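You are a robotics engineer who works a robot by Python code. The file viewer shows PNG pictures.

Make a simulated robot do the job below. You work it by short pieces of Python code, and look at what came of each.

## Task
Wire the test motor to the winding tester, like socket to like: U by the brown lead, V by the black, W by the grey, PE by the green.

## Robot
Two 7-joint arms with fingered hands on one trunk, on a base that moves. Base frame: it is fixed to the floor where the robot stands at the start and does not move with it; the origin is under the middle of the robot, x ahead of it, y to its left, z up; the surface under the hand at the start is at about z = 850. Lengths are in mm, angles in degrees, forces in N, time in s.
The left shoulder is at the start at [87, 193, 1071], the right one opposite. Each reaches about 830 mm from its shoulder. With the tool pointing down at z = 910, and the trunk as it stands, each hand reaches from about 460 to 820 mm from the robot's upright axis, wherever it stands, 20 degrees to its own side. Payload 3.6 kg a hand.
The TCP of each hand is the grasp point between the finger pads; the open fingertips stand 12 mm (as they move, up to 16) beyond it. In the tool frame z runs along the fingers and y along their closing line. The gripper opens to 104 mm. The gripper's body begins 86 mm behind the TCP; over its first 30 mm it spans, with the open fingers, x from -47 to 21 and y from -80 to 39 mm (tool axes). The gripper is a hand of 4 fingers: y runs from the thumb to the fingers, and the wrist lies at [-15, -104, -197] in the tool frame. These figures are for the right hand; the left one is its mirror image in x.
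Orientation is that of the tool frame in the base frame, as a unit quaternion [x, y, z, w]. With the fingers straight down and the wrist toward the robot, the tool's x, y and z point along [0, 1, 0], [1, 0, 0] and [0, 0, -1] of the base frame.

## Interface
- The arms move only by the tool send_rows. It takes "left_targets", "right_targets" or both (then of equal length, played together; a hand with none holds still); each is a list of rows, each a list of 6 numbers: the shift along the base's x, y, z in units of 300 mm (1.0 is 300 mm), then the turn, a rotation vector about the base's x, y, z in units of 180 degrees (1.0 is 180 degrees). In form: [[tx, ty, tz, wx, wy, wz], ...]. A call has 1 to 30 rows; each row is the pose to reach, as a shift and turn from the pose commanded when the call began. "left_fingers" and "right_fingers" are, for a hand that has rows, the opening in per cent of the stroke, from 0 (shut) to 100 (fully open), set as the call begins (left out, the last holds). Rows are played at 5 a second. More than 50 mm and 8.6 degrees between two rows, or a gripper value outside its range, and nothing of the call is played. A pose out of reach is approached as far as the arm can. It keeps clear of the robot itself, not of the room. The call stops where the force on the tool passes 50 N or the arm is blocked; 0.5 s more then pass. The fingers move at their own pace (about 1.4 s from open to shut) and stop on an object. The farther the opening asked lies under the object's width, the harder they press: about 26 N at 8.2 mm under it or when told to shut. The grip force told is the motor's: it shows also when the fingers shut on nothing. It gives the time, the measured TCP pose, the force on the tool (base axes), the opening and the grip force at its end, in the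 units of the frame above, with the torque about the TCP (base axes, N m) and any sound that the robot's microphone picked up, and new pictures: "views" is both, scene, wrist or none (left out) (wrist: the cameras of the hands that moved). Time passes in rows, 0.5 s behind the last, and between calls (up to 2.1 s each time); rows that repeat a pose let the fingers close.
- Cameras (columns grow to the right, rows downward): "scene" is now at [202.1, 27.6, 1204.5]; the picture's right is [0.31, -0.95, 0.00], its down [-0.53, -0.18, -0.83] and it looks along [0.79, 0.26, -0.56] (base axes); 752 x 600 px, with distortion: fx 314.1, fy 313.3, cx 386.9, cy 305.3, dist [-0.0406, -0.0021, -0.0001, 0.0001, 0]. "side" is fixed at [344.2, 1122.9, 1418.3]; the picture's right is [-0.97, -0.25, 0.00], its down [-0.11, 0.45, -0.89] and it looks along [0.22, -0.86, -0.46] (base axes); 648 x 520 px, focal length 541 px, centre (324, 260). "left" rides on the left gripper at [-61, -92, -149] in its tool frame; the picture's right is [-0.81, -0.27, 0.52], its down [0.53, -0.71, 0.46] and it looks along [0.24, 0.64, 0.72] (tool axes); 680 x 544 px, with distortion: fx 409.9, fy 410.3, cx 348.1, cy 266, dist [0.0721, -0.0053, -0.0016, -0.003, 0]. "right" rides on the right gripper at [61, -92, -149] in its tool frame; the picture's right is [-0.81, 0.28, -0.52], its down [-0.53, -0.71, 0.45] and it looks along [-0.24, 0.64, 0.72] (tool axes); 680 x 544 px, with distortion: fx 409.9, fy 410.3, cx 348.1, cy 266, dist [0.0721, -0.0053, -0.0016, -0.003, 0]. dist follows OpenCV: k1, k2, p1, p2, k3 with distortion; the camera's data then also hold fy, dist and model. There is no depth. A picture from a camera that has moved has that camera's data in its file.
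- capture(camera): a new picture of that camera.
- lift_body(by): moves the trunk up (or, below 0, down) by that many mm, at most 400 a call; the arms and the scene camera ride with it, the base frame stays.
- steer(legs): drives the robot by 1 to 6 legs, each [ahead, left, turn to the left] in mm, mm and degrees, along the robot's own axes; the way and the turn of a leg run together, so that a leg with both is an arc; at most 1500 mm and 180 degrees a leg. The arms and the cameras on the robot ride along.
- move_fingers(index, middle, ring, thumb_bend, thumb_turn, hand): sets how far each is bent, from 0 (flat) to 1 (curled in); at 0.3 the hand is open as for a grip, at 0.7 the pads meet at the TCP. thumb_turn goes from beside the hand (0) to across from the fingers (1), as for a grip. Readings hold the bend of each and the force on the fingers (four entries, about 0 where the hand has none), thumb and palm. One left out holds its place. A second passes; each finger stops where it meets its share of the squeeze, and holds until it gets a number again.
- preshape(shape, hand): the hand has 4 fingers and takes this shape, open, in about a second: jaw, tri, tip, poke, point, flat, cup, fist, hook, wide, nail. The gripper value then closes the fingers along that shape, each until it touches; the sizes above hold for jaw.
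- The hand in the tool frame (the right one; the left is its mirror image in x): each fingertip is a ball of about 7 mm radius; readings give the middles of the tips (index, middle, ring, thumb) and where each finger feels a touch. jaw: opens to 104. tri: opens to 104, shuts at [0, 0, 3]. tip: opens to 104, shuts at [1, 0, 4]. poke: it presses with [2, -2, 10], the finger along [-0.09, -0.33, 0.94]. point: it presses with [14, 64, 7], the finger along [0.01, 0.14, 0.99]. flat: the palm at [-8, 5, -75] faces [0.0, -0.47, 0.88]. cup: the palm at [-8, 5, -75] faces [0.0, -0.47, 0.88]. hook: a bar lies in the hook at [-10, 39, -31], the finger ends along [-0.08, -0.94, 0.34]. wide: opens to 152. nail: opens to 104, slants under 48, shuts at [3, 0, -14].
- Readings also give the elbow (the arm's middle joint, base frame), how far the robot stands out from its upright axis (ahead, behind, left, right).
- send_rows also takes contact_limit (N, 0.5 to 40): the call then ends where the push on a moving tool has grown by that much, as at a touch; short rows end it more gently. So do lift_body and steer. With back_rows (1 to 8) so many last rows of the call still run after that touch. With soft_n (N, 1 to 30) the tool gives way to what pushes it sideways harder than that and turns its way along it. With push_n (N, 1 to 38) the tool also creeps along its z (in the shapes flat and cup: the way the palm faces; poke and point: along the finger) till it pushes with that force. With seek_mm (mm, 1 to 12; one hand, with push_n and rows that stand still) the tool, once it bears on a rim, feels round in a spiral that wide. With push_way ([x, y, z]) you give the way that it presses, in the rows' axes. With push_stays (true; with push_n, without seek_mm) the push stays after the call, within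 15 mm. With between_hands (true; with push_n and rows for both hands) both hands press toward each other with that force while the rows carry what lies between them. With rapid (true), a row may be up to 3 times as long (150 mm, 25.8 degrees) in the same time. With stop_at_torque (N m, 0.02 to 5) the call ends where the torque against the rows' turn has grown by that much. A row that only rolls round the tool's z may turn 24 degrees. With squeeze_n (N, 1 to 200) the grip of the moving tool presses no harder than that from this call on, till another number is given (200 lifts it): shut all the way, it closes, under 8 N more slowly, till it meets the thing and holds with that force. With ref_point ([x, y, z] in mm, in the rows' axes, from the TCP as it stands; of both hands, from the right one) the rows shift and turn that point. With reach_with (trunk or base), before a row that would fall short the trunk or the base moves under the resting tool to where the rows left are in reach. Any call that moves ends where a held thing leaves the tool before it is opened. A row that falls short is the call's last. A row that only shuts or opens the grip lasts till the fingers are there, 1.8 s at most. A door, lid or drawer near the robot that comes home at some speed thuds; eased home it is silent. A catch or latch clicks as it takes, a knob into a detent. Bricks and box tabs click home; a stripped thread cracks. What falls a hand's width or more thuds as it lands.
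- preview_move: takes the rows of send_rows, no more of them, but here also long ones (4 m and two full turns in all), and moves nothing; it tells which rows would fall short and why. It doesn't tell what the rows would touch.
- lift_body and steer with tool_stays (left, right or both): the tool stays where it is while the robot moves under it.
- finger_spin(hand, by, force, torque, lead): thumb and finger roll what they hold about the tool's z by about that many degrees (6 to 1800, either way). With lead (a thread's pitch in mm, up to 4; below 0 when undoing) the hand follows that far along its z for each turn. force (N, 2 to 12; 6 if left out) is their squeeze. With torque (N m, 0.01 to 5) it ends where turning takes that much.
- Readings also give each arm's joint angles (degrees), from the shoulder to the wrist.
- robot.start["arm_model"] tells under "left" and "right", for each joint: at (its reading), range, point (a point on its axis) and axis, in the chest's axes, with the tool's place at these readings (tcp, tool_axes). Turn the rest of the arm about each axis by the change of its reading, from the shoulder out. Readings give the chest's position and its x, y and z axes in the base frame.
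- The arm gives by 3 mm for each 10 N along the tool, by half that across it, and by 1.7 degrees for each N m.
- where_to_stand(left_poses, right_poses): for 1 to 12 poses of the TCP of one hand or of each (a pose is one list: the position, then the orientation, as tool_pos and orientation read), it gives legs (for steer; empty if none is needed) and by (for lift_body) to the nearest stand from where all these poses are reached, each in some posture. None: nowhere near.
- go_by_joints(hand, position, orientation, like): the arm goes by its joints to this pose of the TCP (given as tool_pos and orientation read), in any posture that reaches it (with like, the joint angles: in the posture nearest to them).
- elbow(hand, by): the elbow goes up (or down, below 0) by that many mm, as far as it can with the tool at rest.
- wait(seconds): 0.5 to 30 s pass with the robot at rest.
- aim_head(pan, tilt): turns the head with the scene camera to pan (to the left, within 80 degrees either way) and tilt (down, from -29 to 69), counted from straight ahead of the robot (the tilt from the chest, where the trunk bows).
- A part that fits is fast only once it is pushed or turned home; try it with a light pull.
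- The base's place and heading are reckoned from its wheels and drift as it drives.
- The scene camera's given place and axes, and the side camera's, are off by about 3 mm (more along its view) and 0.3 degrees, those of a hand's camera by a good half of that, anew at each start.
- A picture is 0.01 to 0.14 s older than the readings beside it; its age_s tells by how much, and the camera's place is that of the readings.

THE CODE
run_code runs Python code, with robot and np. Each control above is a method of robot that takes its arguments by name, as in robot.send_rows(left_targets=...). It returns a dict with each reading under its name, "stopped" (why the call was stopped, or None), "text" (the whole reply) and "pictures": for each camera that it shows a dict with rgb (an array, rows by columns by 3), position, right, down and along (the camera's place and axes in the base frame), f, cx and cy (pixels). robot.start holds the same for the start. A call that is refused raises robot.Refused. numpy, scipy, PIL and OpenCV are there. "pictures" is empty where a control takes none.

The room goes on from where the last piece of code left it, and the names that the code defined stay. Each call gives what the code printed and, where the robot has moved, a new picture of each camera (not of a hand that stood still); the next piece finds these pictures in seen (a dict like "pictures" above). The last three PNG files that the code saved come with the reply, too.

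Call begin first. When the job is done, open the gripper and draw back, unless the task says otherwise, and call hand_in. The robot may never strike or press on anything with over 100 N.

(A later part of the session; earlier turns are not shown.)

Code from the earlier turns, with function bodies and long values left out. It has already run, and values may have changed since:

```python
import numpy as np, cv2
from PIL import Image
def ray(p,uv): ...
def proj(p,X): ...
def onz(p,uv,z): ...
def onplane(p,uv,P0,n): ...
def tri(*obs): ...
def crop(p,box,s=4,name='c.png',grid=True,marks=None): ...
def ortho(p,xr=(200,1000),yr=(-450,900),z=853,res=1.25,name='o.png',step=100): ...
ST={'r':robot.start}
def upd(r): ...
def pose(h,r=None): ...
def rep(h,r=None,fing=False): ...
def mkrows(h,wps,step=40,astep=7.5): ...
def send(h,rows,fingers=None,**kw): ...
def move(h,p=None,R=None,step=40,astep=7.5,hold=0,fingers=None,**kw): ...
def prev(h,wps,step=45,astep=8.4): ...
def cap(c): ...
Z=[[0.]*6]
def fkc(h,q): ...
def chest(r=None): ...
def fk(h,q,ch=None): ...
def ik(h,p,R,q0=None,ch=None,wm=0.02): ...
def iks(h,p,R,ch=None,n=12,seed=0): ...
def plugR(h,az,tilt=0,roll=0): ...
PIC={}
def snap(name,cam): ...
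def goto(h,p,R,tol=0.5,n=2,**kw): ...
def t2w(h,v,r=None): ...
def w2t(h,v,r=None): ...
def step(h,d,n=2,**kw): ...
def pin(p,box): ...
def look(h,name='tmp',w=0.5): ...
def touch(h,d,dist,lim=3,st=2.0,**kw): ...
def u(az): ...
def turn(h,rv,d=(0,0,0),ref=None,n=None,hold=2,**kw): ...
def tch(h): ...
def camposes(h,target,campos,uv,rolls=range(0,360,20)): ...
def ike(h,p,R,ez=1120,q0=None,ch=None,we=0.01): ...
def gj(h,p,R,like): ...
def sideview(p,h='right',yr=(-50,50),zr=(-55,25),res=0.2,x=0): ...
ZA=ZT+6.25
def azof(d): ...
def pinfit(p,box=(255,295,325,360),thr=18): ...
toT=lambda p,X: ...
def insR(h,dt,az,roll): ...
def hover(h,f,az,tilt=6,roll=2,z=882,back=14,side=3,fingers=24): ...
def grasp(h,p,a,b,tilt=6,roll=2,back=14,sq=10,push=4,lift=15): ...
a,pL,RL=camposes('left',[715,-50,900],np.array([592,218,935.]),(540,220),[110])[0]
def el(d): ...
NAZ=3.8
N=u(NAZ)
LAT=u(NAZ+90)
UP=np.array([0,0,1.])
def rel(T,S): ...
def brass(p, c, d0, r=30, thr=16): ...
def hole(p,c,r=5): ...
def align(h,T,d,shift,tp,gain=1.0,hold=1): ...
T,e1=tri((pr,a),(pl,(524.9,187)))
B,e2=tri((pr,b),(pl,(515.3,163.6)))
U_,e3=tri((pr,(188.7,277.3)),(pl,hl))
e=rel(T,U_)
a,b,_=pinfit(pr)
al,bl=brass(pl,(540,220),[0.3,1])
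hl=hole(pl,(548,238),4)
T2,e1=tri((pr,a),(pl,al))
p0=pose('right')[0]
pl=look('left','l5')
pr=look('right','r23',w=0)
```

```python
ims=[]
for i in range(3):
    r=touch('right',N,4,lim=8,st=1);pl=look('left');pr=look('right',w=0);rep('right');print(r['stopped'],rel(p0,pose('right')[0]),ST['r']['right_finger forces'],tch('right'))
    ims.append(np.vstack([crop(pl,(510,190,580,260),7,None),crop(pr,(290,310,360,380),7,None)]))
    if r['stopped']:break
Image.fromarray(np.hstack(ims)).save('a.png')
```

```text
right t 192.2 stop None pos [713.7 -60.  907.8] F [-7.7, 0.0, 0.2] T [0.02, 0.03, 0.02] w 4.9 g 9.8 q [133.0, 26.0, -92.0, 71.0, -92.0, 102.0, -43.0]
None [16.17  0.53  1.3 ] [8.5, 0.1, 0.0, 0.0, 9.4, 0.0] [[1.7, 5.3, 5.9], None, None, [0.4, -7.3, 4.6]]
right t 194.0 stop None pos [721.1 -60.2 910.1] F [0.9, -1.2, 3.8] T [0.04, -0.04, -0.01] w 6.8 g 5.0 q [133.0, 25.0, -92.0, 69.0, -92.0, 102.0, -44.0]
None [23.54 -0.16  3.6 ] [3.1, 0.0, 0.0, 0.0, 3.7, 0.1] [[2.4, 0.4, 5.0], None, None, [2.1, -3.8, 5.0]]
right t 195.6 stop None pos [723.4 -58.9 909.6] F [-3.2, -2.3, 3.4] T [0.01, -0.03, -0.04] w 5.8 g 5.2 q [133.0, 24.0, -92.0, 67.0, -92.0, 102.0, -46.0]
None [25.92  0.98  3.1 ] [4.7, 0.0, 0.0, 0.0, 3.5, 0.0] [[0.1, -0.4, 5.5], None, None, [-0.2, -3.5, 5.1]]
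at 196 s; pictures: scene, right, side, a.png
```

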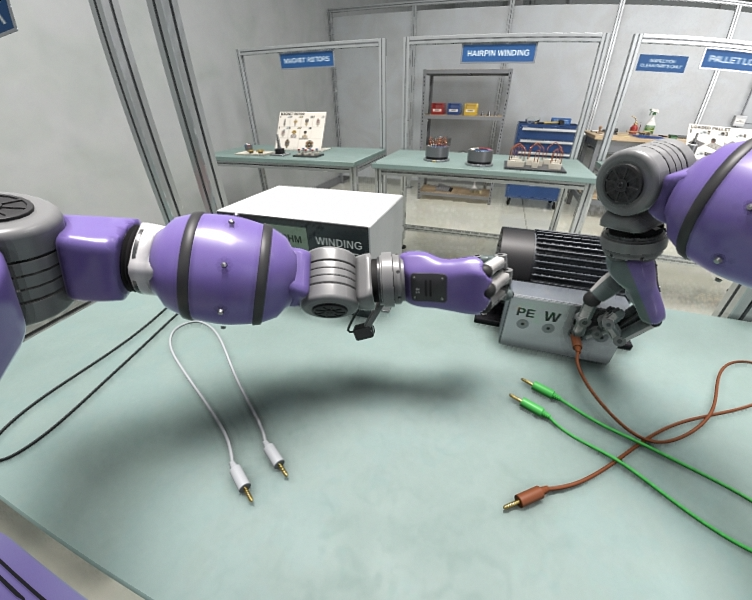

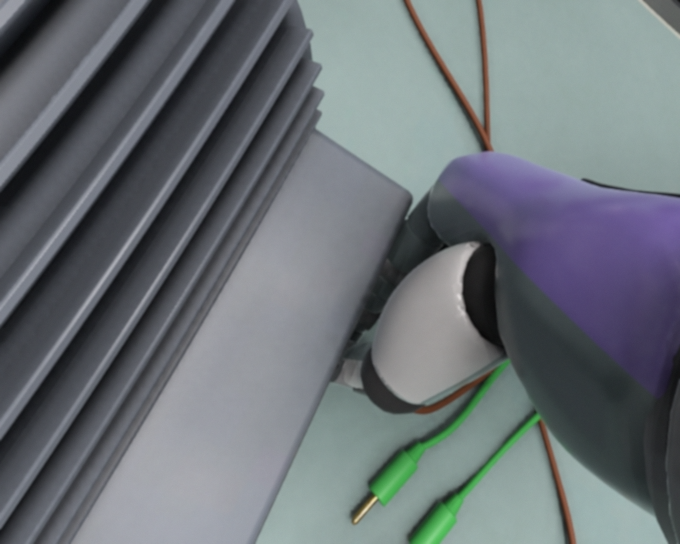

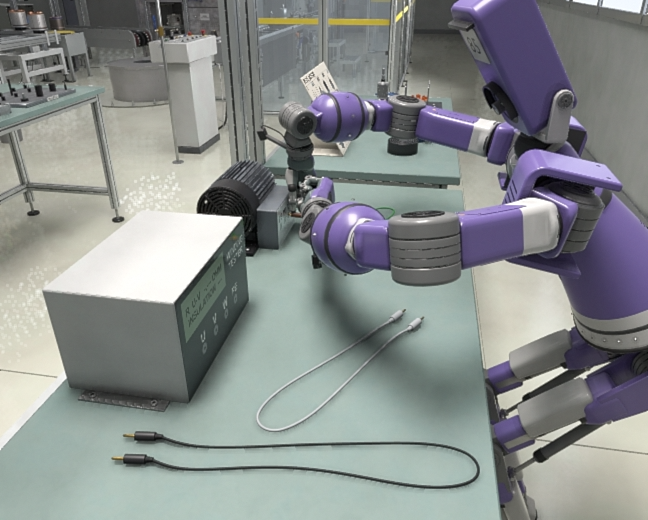

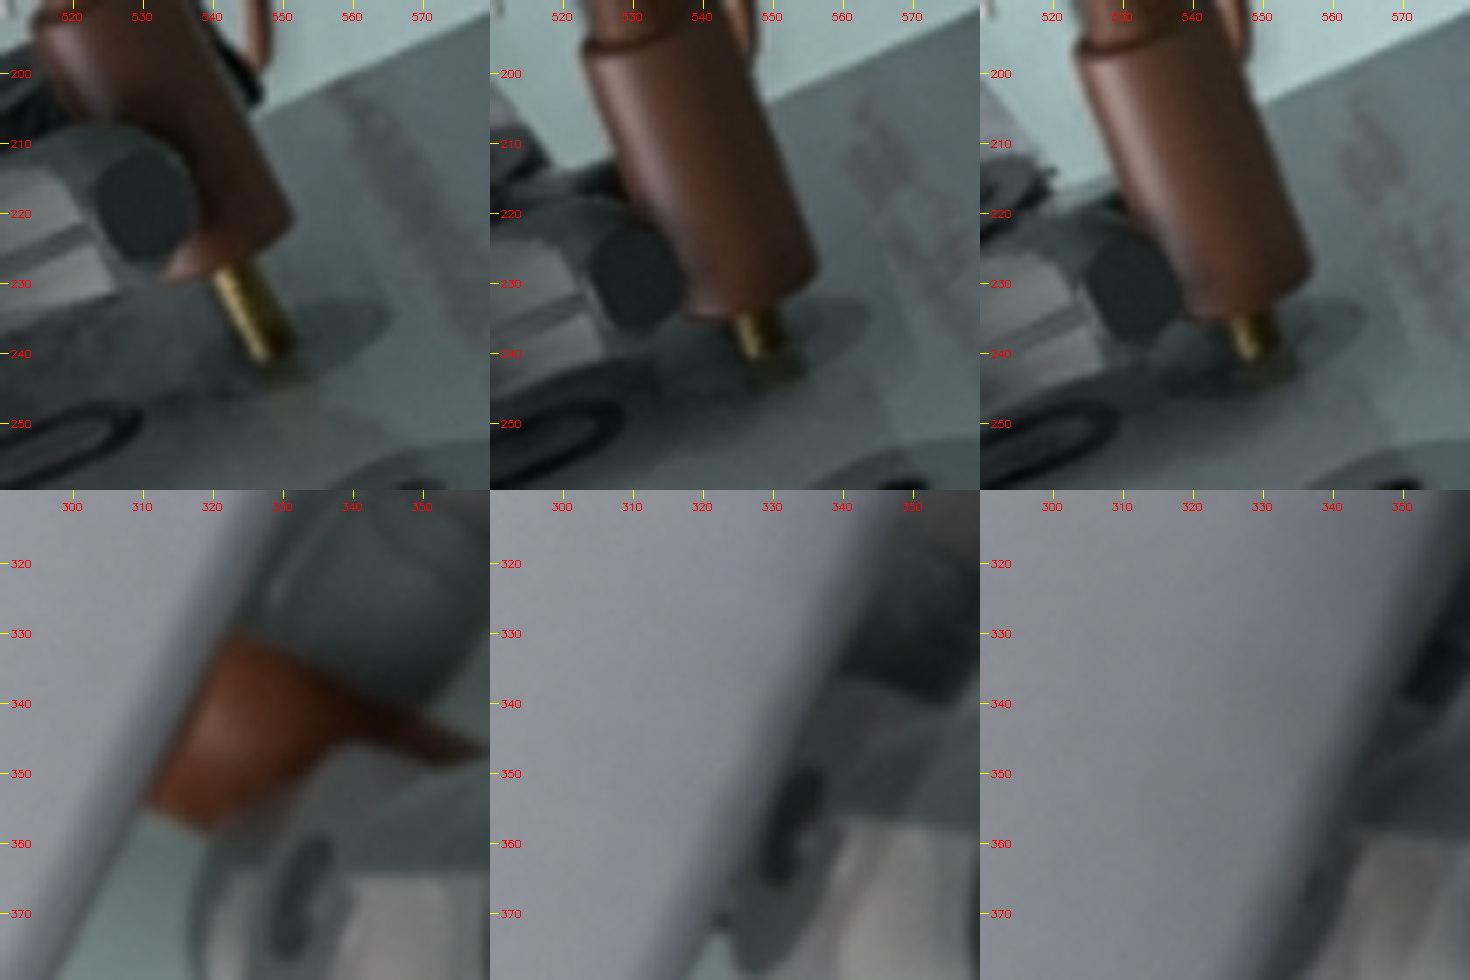

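```python
q=PIC['r23'];o,v=ray(PIC['r21'],(311.9,339.7));q21=PIC['r21'];ot=toT(q21,o);vt=q21['tR'].inv().apply(v)
print('base in tool',ot+vt*(-1.4-ot[1])/vt[1])
o,v=ray(q21,(275.2,321.5));vt=q21['tR'].inv().apply(v);print('tip in tool',ot+vt*(-1.4-ot[1])/vt[1])
SU=q['tp']+q['tR'].apply([25.5,-1.4,7]);print(SU,U_)
turn('right',[0,0,0],-2*N,hold=3,fingers=28);rep('right',fing=True)
Rr_=plugR('right',NAZ,15,25);G=SU-25*N
turn('right',[0,0,0],-10*N,n=2,hold=0)
r=move('right',G-Rr_.apply([0,-1,2]),Rr_,step=3,astep=3,hold=1,contact_limit=5);rep('right',fing=True)
pl=look('left');pr=look('right',w=0);print(toT(pr,G))
Image.fromarray(np.hstack([crop(pl,(480,160,580,260),7,None),crop(pr,(290,290,390,390),7,None)])).save('a.png')
```

```text
base in tool [12.38 -1.4  11.01]
tip in tool [30.63 -1.4  13.47]
[736.89 -53.05 902.64] [734.79 -50.79 901.07]
right t 196.6 stop None pos [722.7 -59.1 908.6] F [0.1, 0.4, -0.1] T [-0.02, -0.02, -0.02] w 27.3 g 0.0 q [133.0, 24.0, -92.0, 68.0, -92.0, 102.0, -45.0]
   tips [[0.4, 20.8, 4.3], [-8.1, -3.9, -48.4], [-24.8, -7.0, -55.3], [0.5, -22.9, 3.2]] ff [0.0, 0.1, 0.0, 0.0, 0.0, 0.1] bend [0.58, 0.94, 0.95, 0.59, 1.0]
right t 198.8 stop None pos [710.5 -56.8 904.2] F [0.8, 0.4, -1.2] T [-0.03, -0.02, 0.03] w 27.4 g 0.1 q [135.0, 32.0, -95.0, 88.0, -98.0, 95.0, -28.0]
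   tips [[0.2, 22.5, 4.1], [-8.1, -3.9, -48.4], [-24.8, -7.0, -55.3], [-0.1, -22.7, 3.0]] ff [0.0, 0.0, 0.0, 0.1, 0.1, 0.0] bend [0.58, 0.93, 0.95, 0.6, 1.0]
[0.9  0.1  2.18]
at 199 s; pictures: scene, right, side, a.png
```

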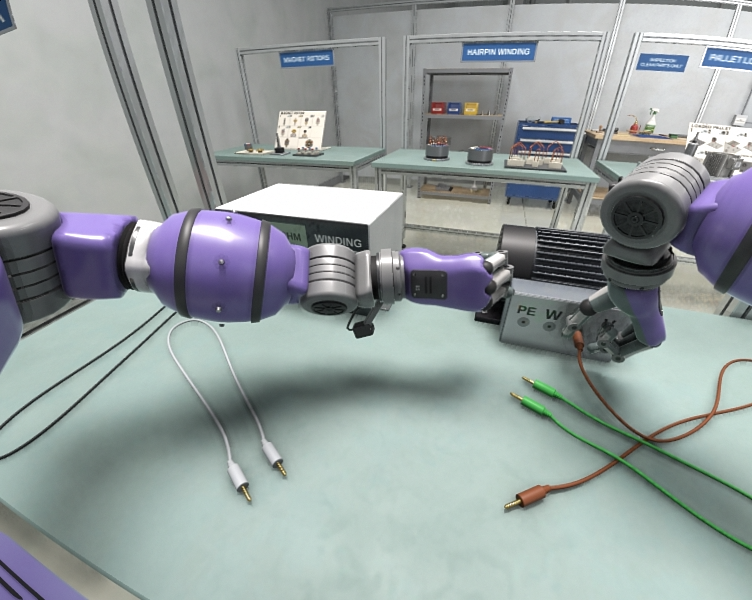

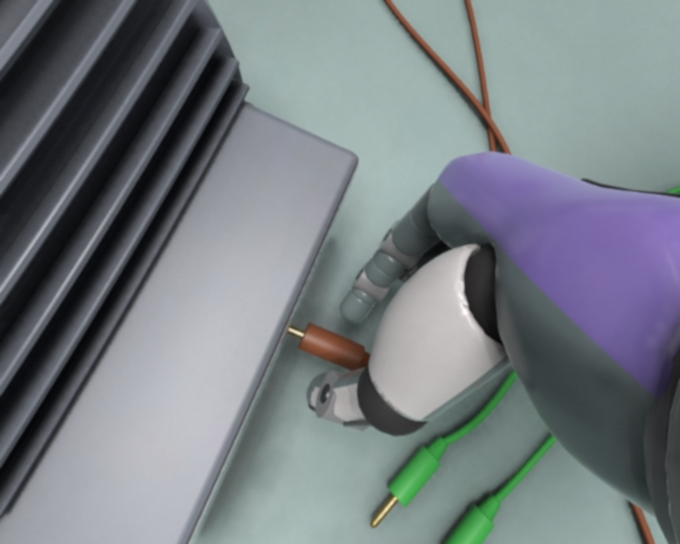

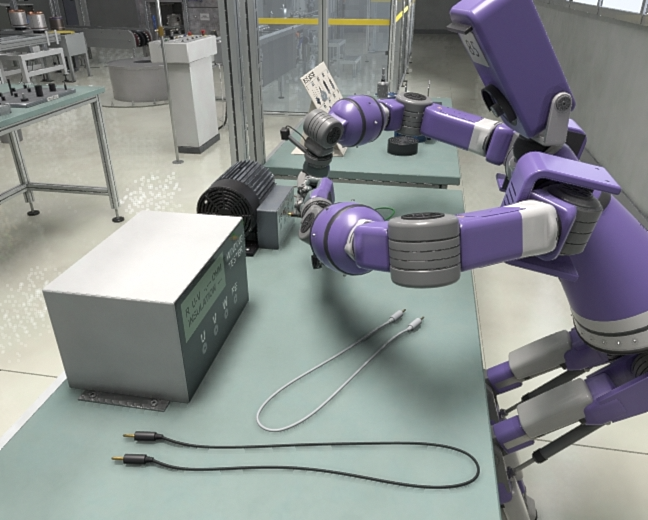

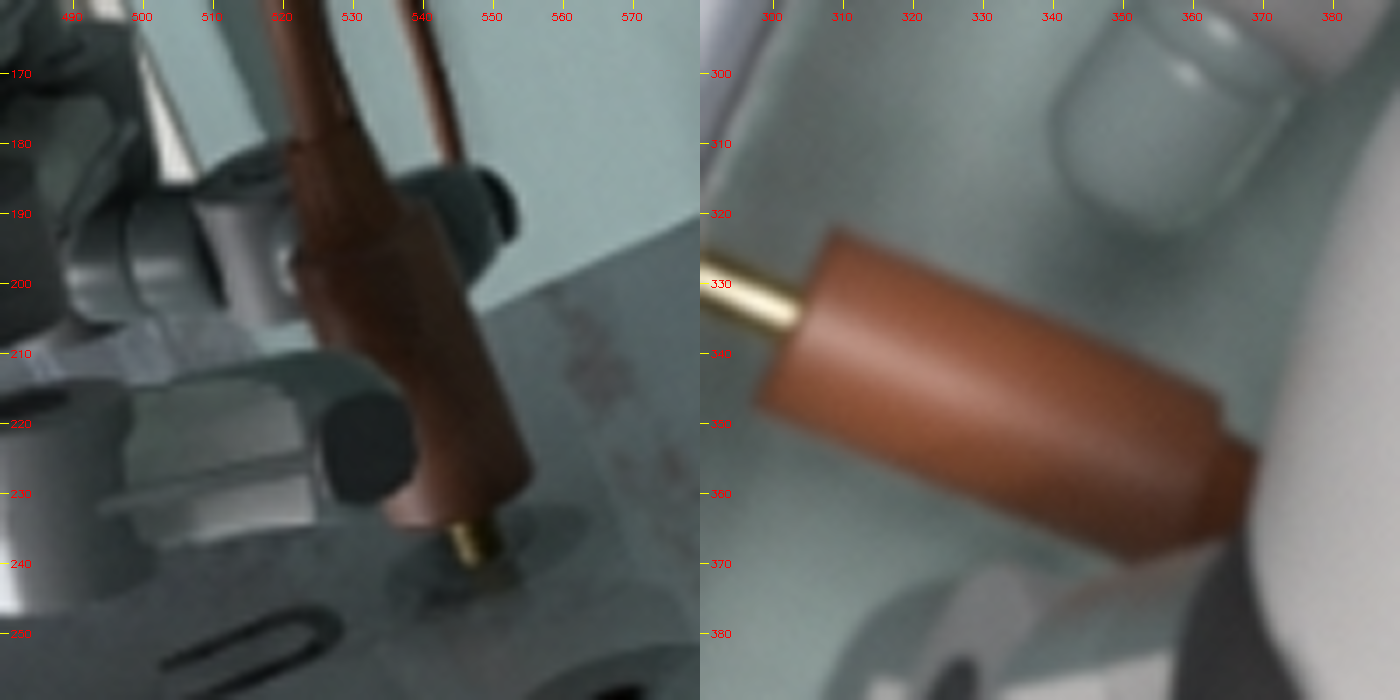

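```python
Bf,e1=tri((pr,(303.5,335)),(pl,(546.5,231)));Br,e2=tri((pr,(358,358)),(pl,(531,194.5)));print(toT(pr,Bf),toT(pr,Br),e1,e2)
turn('right',[0,0,0],pr['tR'].apply([0,0,2]),hold=1)
r=send('right',Z*12,fingers=0,squeeze_n=5);rep('right',fing=True);print(tch('right'))
for i in range(3):upd(robot.wait(seconds=0.5));print(tch('right'))
pl=look('left');pr=look('right',w=0)
Image.fromarray(np.hstack([crop(pl,(480,160,580,260),7,None),crop(pr,(280,290,380,390),7,None)])).save('a.png')
```

```text
[15.58 -1.35  9.41] [-10.59  -1.11   2.93] [1.83 1.83] [2.04 2.04]
right t 203.2 stop None pos [710.4 -55.7 902.8] F [0.3, 0.1, 0.5] T [0.01, -0.02, 0.0] w 5.6 g 5.0 q [135.0, 32.0, -95.0, 88.0, -98.0, 94.0, -28.0]
   tips [[1.2, 9.2, 4.1], [-8.1, -1.4, -57.0], [-25.5, -4.9, -63.9], [-0.3, -12.4, 3.3]] ff [5.5, 0.0, 0.0, 0.0, 6.0, 0.0] bend [0.66, 0.99, 1.0, 0.67, 1.0]
[[0.9, 5.3, 4.1], None, None, [0.4, -7.1, 2.8]]
[[0.4, 5.2, 3.7], None, None, [0.3, -6.9, 3.0]]
[[1.1, 4.9, 4.0], None, None, [0.1, -7.1, 3.4]]
[[0.7, 5.1, 4.1], None, None, [0.2, -7.2, 2.8]]
at 205 s; pictures: scene, right, side, a.png
```

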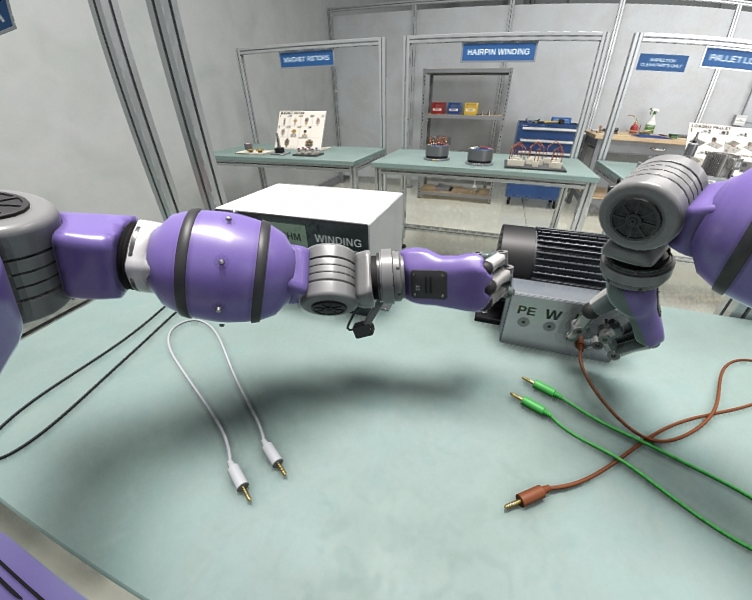

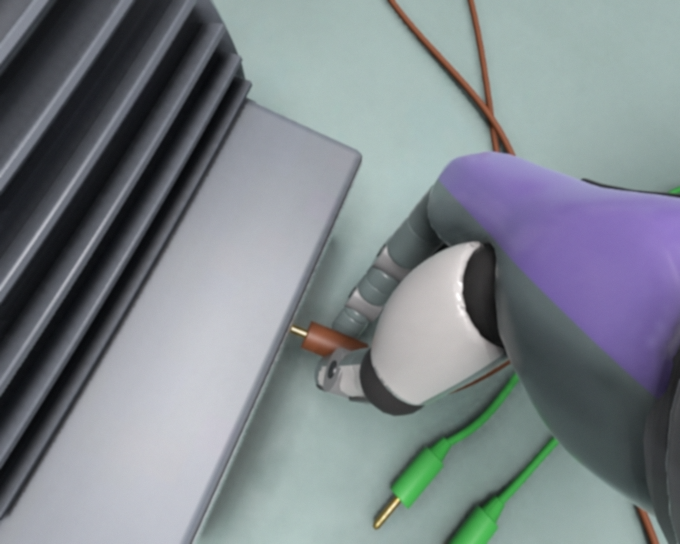

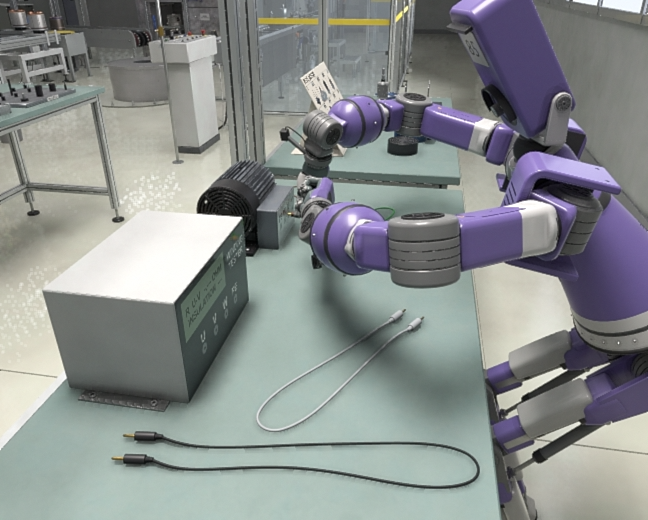

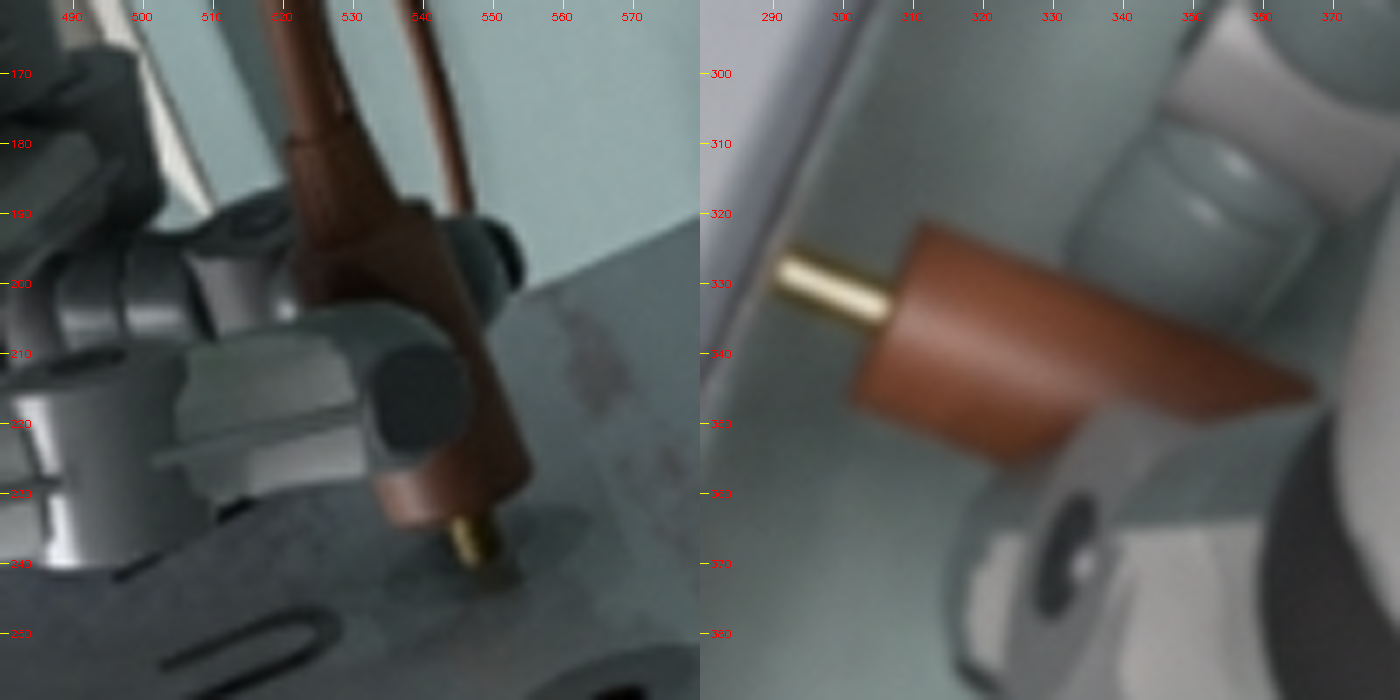

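```python
r=send('right',Z*5,squeeze_n=22);rep('right',fing=True);print(tch('right'))
p0=pose('right')[0];ims=[]
for i in range(4):
    r=touch('right',N,3.5,lim=12,st=1);pl=look('left');pr=look('right',w=0);rep('right');print(r['stopped'],rel(p0,pose('right')[0]),ST['r']['right_finger forces'],tch('right'),[l for l in r['text'].split('\n') if 'sound' in l or 'hear' in l])
    ims.append(np.vstack([crop(pl,(510,190,570,260),6,None),crop(pr,(290,310,350,380),6,None)]))
    F=np.array(ST['r']['right_ft_force'])@N
    if r['stopped'] or F<-17 or ST['r']['right_gripper_force']<12:break
Image.fromarray(np.hstack(ims)).save('a.png')
```

```text
right t 206.3 stop None pos [710.2 -55.6 902.9] F [0.6, 0.7, 0.8] T [-0.01, -0.02, -0.04] w 3.7 g 22.0 q [135.0, 32.0, -95.0, 88.0, -98.0, 95.0, -28.0]
   tips [[0.9, 9.2, 3.7], [-7.5, -2.4, -57.8], [-25.0, -4.3, -64.7], [0.0, -11.5, 3.1]] ff [20.7, 0.1, 0.0, 0.0, 21.1, 0.0] bend [0.67, 1.0, 1.0, 0.67, 1.0]
[[1.5, 5.5, 3.5], None, None, [-0.4, -7.3, 3.3]]
right t 207.9 stop None pos [712.3 -56.2 903.1] F [-7.0, -1.1, 1.2] T [-0.01, 0.02, 0.01] w 3.9 g 21.9 q [134.0, 31.0, -95.0, 87.0, -98.0, 95.0, -28.0]
None [ 2.06 -0.74  0.2 ] [20.9, 0.0, 0.0, 0.0, 21.2, 0.0] [[1.3, 5.8, 3.8], None, None, [-1.7, -6.8, 3.0]] []
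right t 209.4 stop None pos [713.1 -56.9 902.3] F [-11.9, 0.0, -0.1] T [0.01, 0.04, -0.04] w 3.9 g 21.4 q [134.0, 31.0, -95.0, 86.0, -98.0, 95.0, -29.0]
None [ 2.81 -1.49 -0.6 ] [20.7, 0.0, 0.0, 0.0, 21.7, 0.0] [[1.1, 6.1, 3.9], None, None, [-0.6, -6.5, 2.2]] []
right t 210.9 stop None pos [715.3 -56.6 901.6] F [-16.0, -0.1, 0.6] T [0.0, 0.1, -0.07] w 3.9 g 22.2 q [134.0, 31.0, -95.0, 86.0, -98.0, 95.0, -29.0]
None [ 5.02 -1.34 -1.3 ] [20.1, 0.0, 0.1, 0.0, 22.2, 0.0] [[1.2, 5.4, 3.9], None, None, [-1.2, -7.0, 2.9]] []
right t 212.4 stop None pos [719.  -55.1 902.4] F [-15.5, -0.6, 2.5] T [-0.01, 0.08, 0.03] w 3.9 g 21.8 q [134.0, 30.0, -95.0, 84.0, -98.0, 94.0, -30.0]
None [ 8.81 -0.08 -0.5 ] [20.1, 0.1, 0.0, 0.0, 21.9, 0.0] [[1.7, 5.9, 4.1], None, None, [-0.4, -7.1, 3.4]] ['heard: snap']
at 212 s; pictures: scene, right, side, a.png
```

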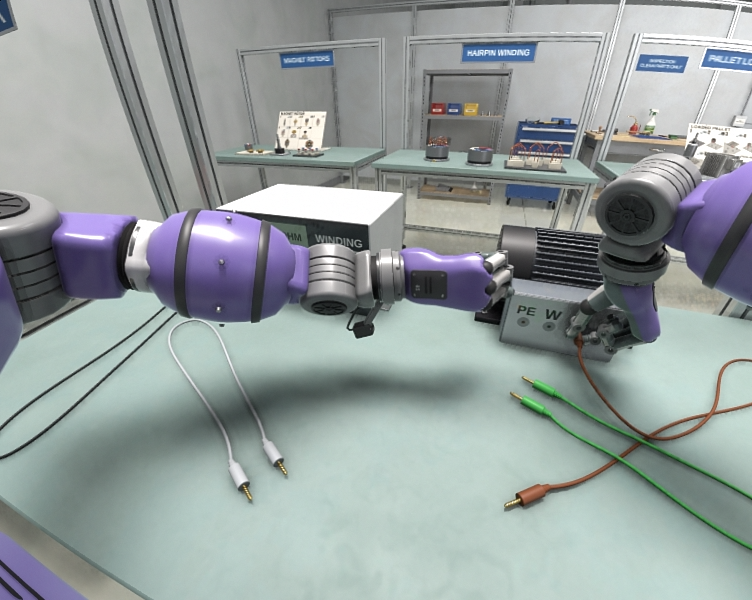

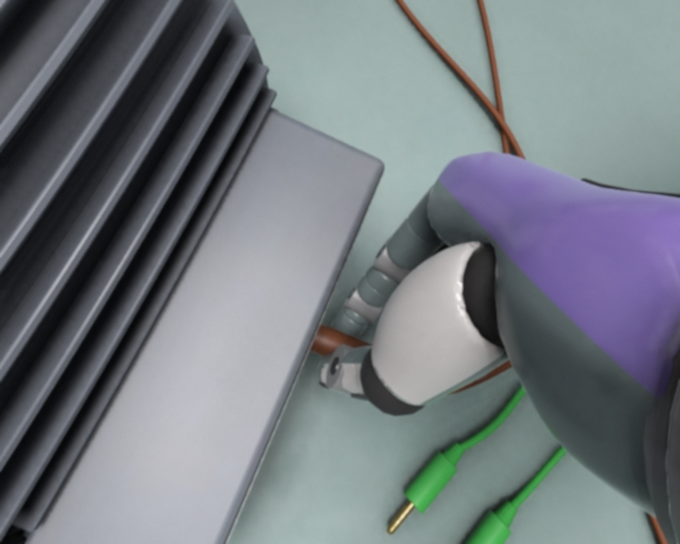

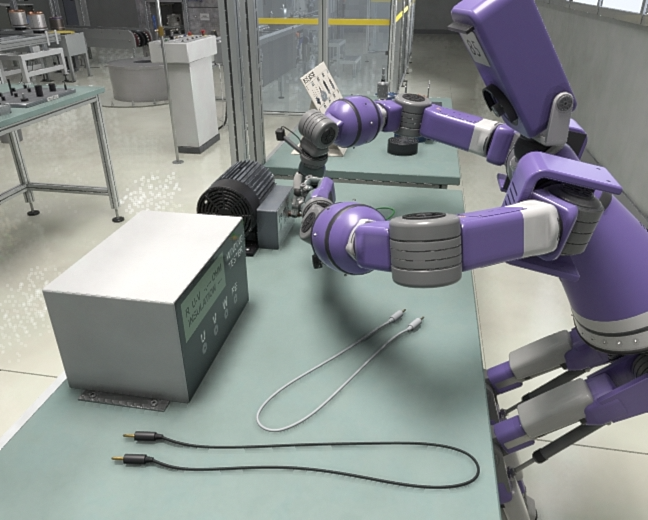

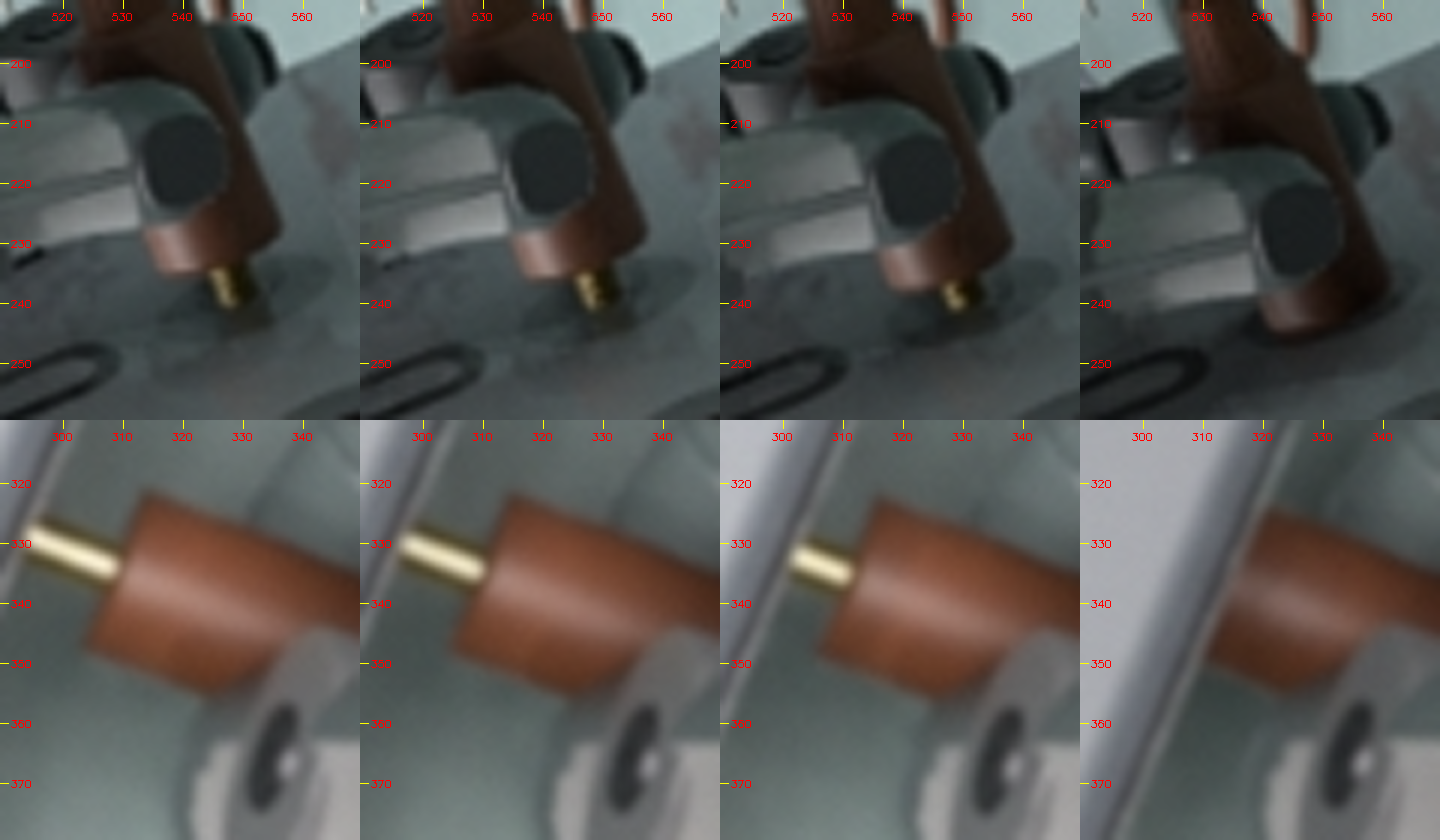

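```python
def Fn(h):
    r=upd(robot.wait(seconds=0.6));return np.array(r.get(h+'_mean force',r[h+'_ft_force']))@N
print(Fn('right'))
turn('right',[0,0,0],-6*N,n=3,hold=1);print(Fn('right'))
turn('right',[0,0,0],-2.5*N,n=2,hold=1);print(Fn('right'));pl=look('left',w=0)
turn('right',[0,0,0],1.5*N,n=1,hold=1);print(Fn('right'))
send('right',Z*5,fingers=26);rep('right')
R=pose('right')[1];turn('right',[0,0,0],R.apply([0,0,-25])-5*N,n=3,hold=0);turn('right',[0,0,0],-40*N+40*UP,n=3,hold=1);rep('right')
pl2=look('left');pr=look('right',w=0)
Image.fromarray(np.hstack([crop(x,(500,170,590,270),7,None) for x in (pl,pl2)])).save('a.png')
```

```text
-16.10112814396785
-4.847437707756123
0.2409435546812053
-1.6634209828798487
right t 219.2 stop None pos [719.2 -56.4 902.8] F [-0.8, -0.7, -0.1] T [-0.01, 0.01, -0.03] w 28.9 g 0.0 q [134.0, 31.0, -95.0, 86.0, -99.0, 94.0, -29.0]
right t 221.3 stop None pos [667.6 -71.6 963.7] F [0.1, -0.1, 0.1] T [0.01, 0.0, 0.0] w 28.9 g 0.0 q [140.0, 37.0, -91.0, 98.0, -93.0, 102.0, -24.0]
at 222 s; pictures: scene, right, side, a.png
```

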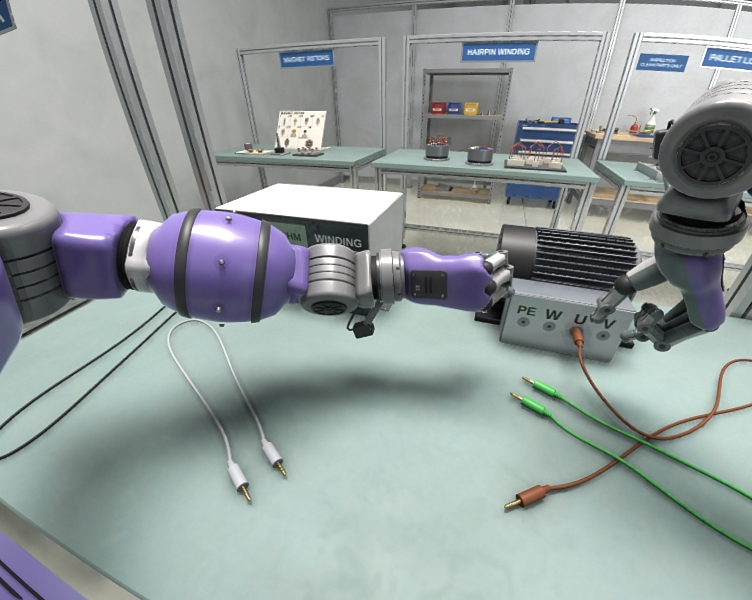

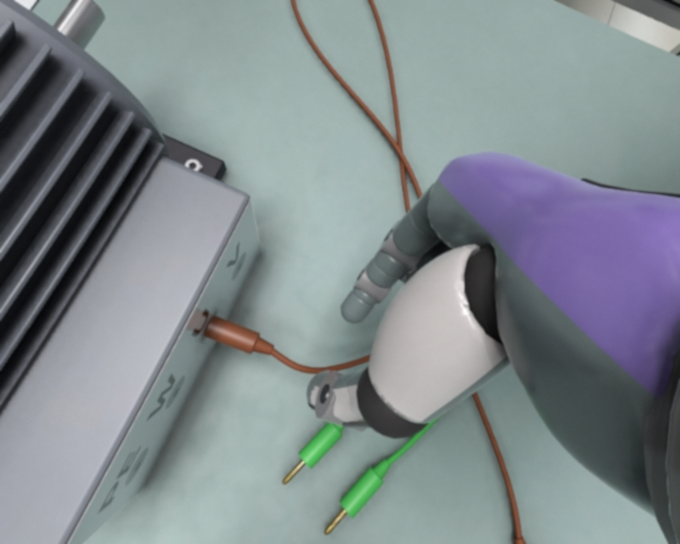

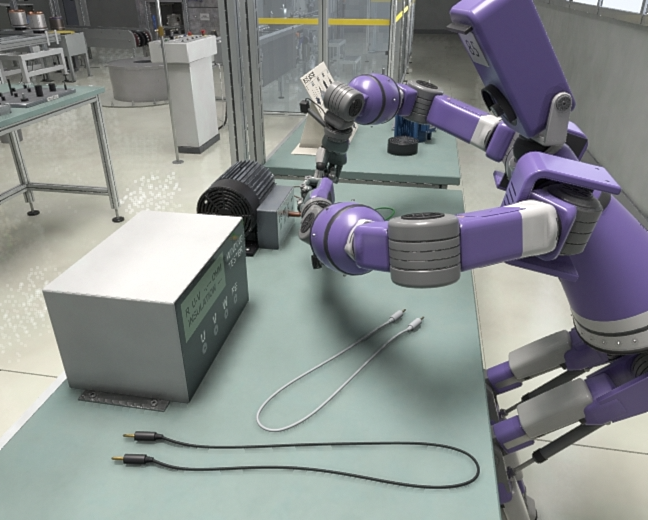

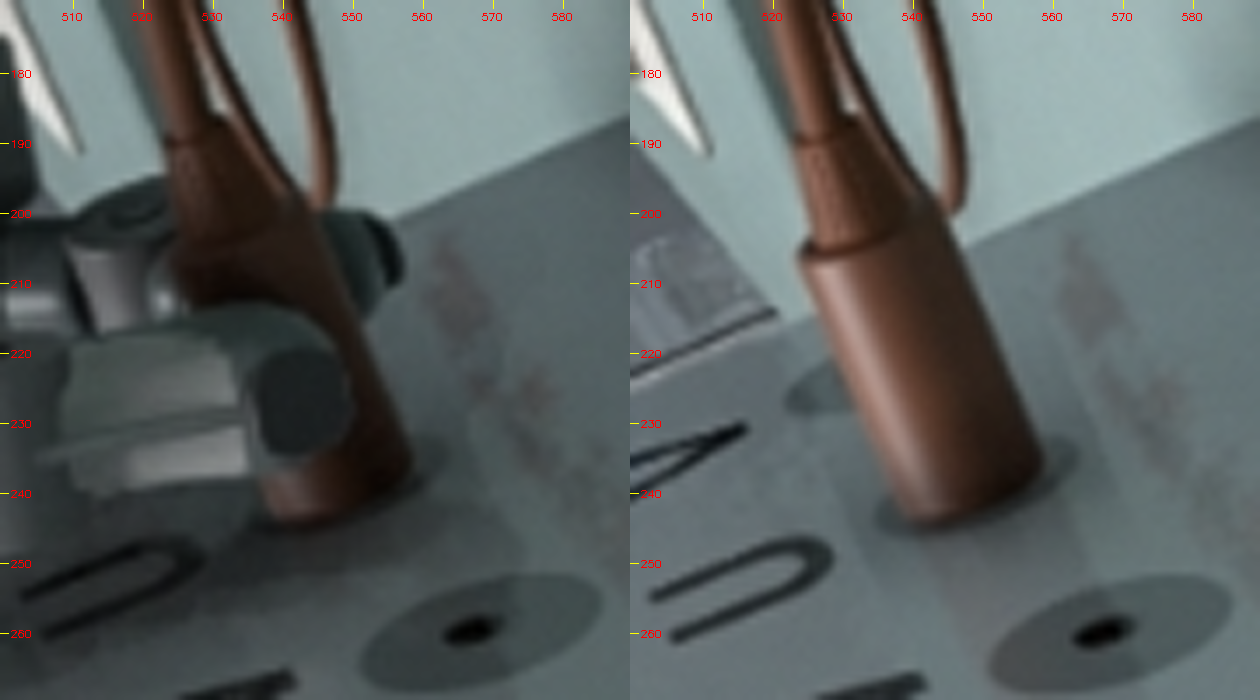

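```python
move('left',pL+[-40,120,70],RL);move('left',pL+[-100,290,150],RL);rep('left');print(ST['r']['left_elbow'])
move('right',[620,-170,1120],plugR('right',60,0,10));rep('right')
r=upd(robot.aim_head(pan=-15,tilt=42));s=r['pictures']['scene']
ortho(s,xr=(300,900),yr=(-480,300),res=0.8,name='a.png');
```

```text
left t 224.4 stop None pos [ 576.6  360.5 1156.4] F [-0.3, 0.4, -0.7] T [-0.01, 0.01, -0.03] w 0.2 g 0.1 q [16.0, 94.0, 33.0, 95.0, 2.0, 64.0, 22.0]
[185.3, 541.4, 1090.3]
right t 226.8 stop None pos [ 617.9 -169.7 1120.1] F [-0.3, -0.2, -0.3] T [-0.01, 0.02, 0.03] w 28.9 g 0.1 q [159.0, 47.0, -85.0, 94.0, -92.0, 112.0, -104.0]
at 228 s; pictures: scene, right, left, side, a.png
```

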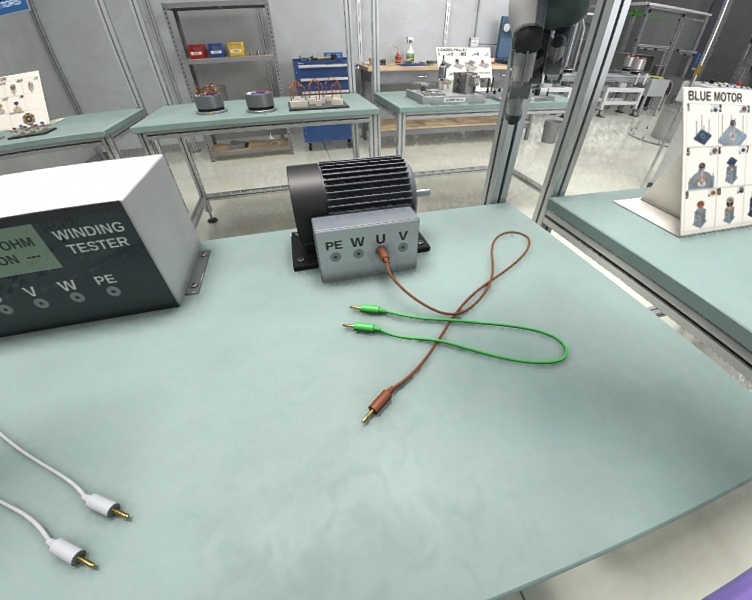

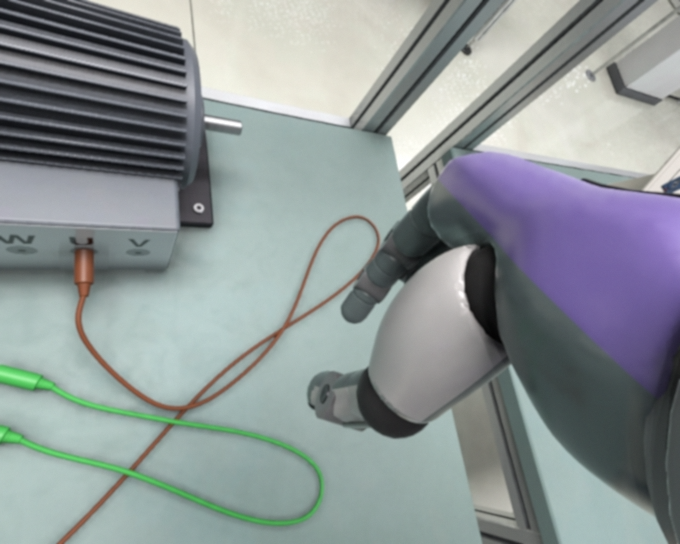

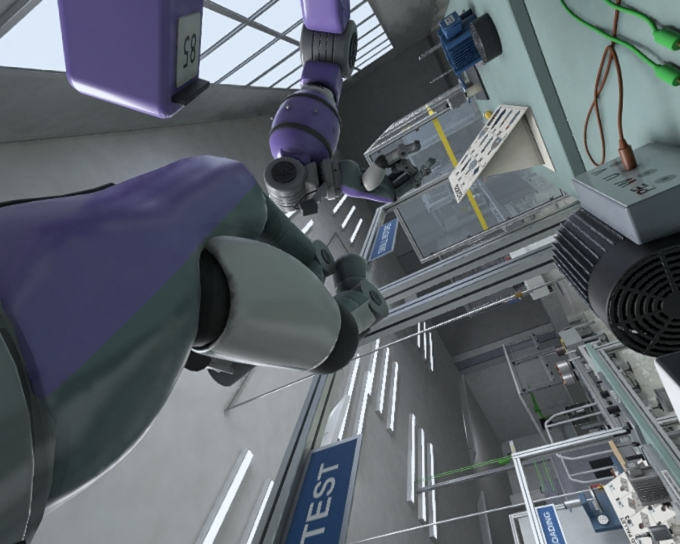

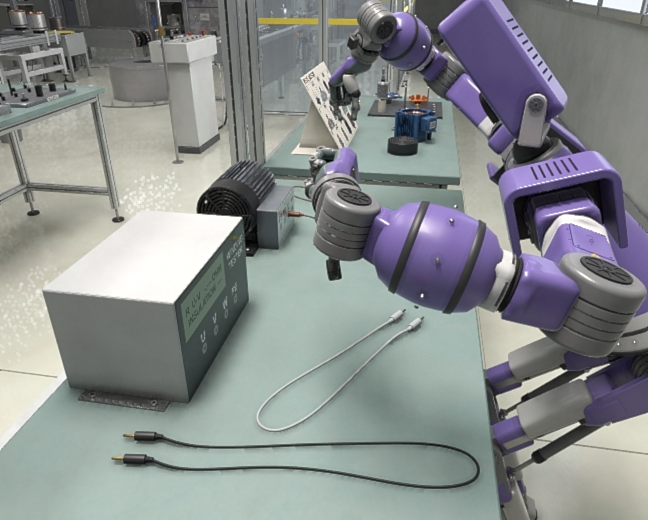

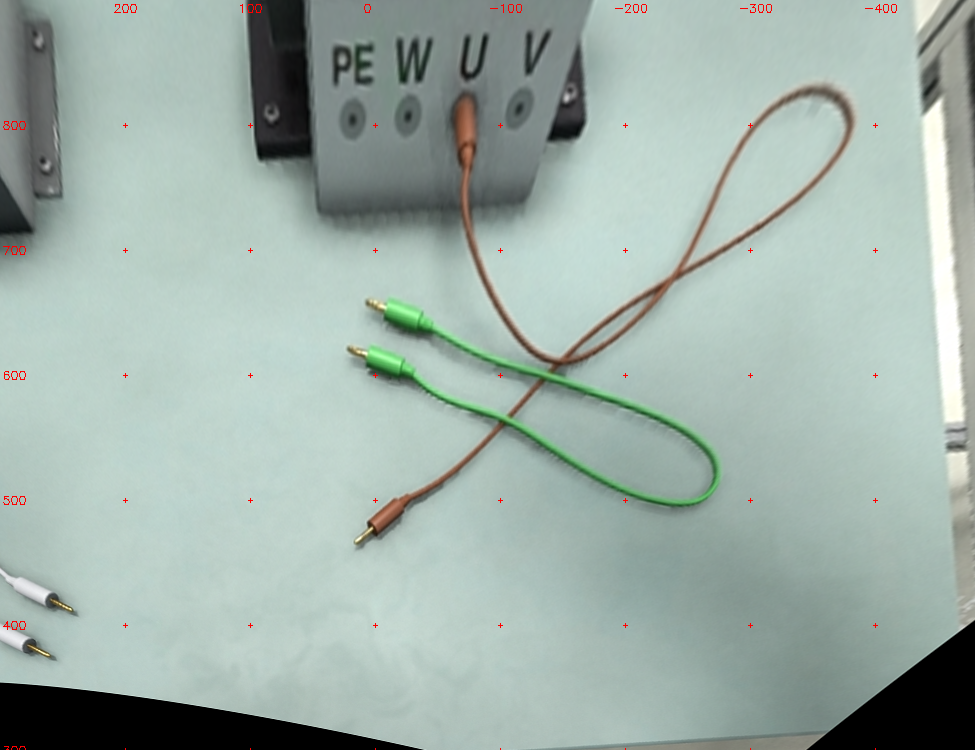

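```python
def drive(dx,dy,dth=0):
    r=upd(robot.steer(legs=[[float(dx),float(dy),float(dth)]]));print('drive',r['stopped'],r['robot x, y, heading']);return r
def drive_to(x,y,th=3.6):
    X,Y,H=ST['r']['robot x, y, heading'];d=np.array([x-X,y-Y,0]);return drive(d@u(H),d@u(H+90),0 if abs(th-H)<0.7 else th-H)
g1=[onz(s,uv,ZA) for uv in[(349,307.5),(360,308.5),(378,310.5)]];g2=[onz(s,uv,ZA) for uv in[(342,325),(354,326.5),(373,329)]];print(g1,g2)
move('right',[680,-60,1000],plugR('right',70,6,0))
drive_to(-20,10)
for P_,az in [([612,-12,862],70),([420,-120,862],70),([460,-130,862],60),([490,-10,862],135)]:
    q,e,m=ike('right',np.array(P_,float),plugR('right',az,6,0),ez=950);print(P_,q.round(),round(e,1),round(m),fk('right',q)[2][3].round())
```

```text
[array([652.48,   8.73, 856.75]), array([646.83,  -7.49, 856.75]), array([636.88, -33.61, 856.75])] [array([616.99,  22.91, 856.75]), array([610.51,   6.29, 856.75]), array([600.14, -19.62, 856.75])]
drive None [-13.9, 11.1, 3.3]
[612, -12, 862] [ 132.   26. -101.   95. -122.   79.  -80.] 0.0 36 [ 382. -270. 1095.]
[420, -120, 862] [ 137.   54. -104.  144. -125.   92.  -64.] 7.6 0 [ 300. -401. 1099.]
[460, -130, 862] [ 138.   52. -106.  137. -123.   94.  -59.] 0.0 7 [ 309. -391. 1105.]
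[490, -10, 862] [ 128.   48.  -95.  117. -104.   52. -145.] 0.0 27 [ 327. -375. 1072.]
at 231 s; pictures: scene, right, left, side
```

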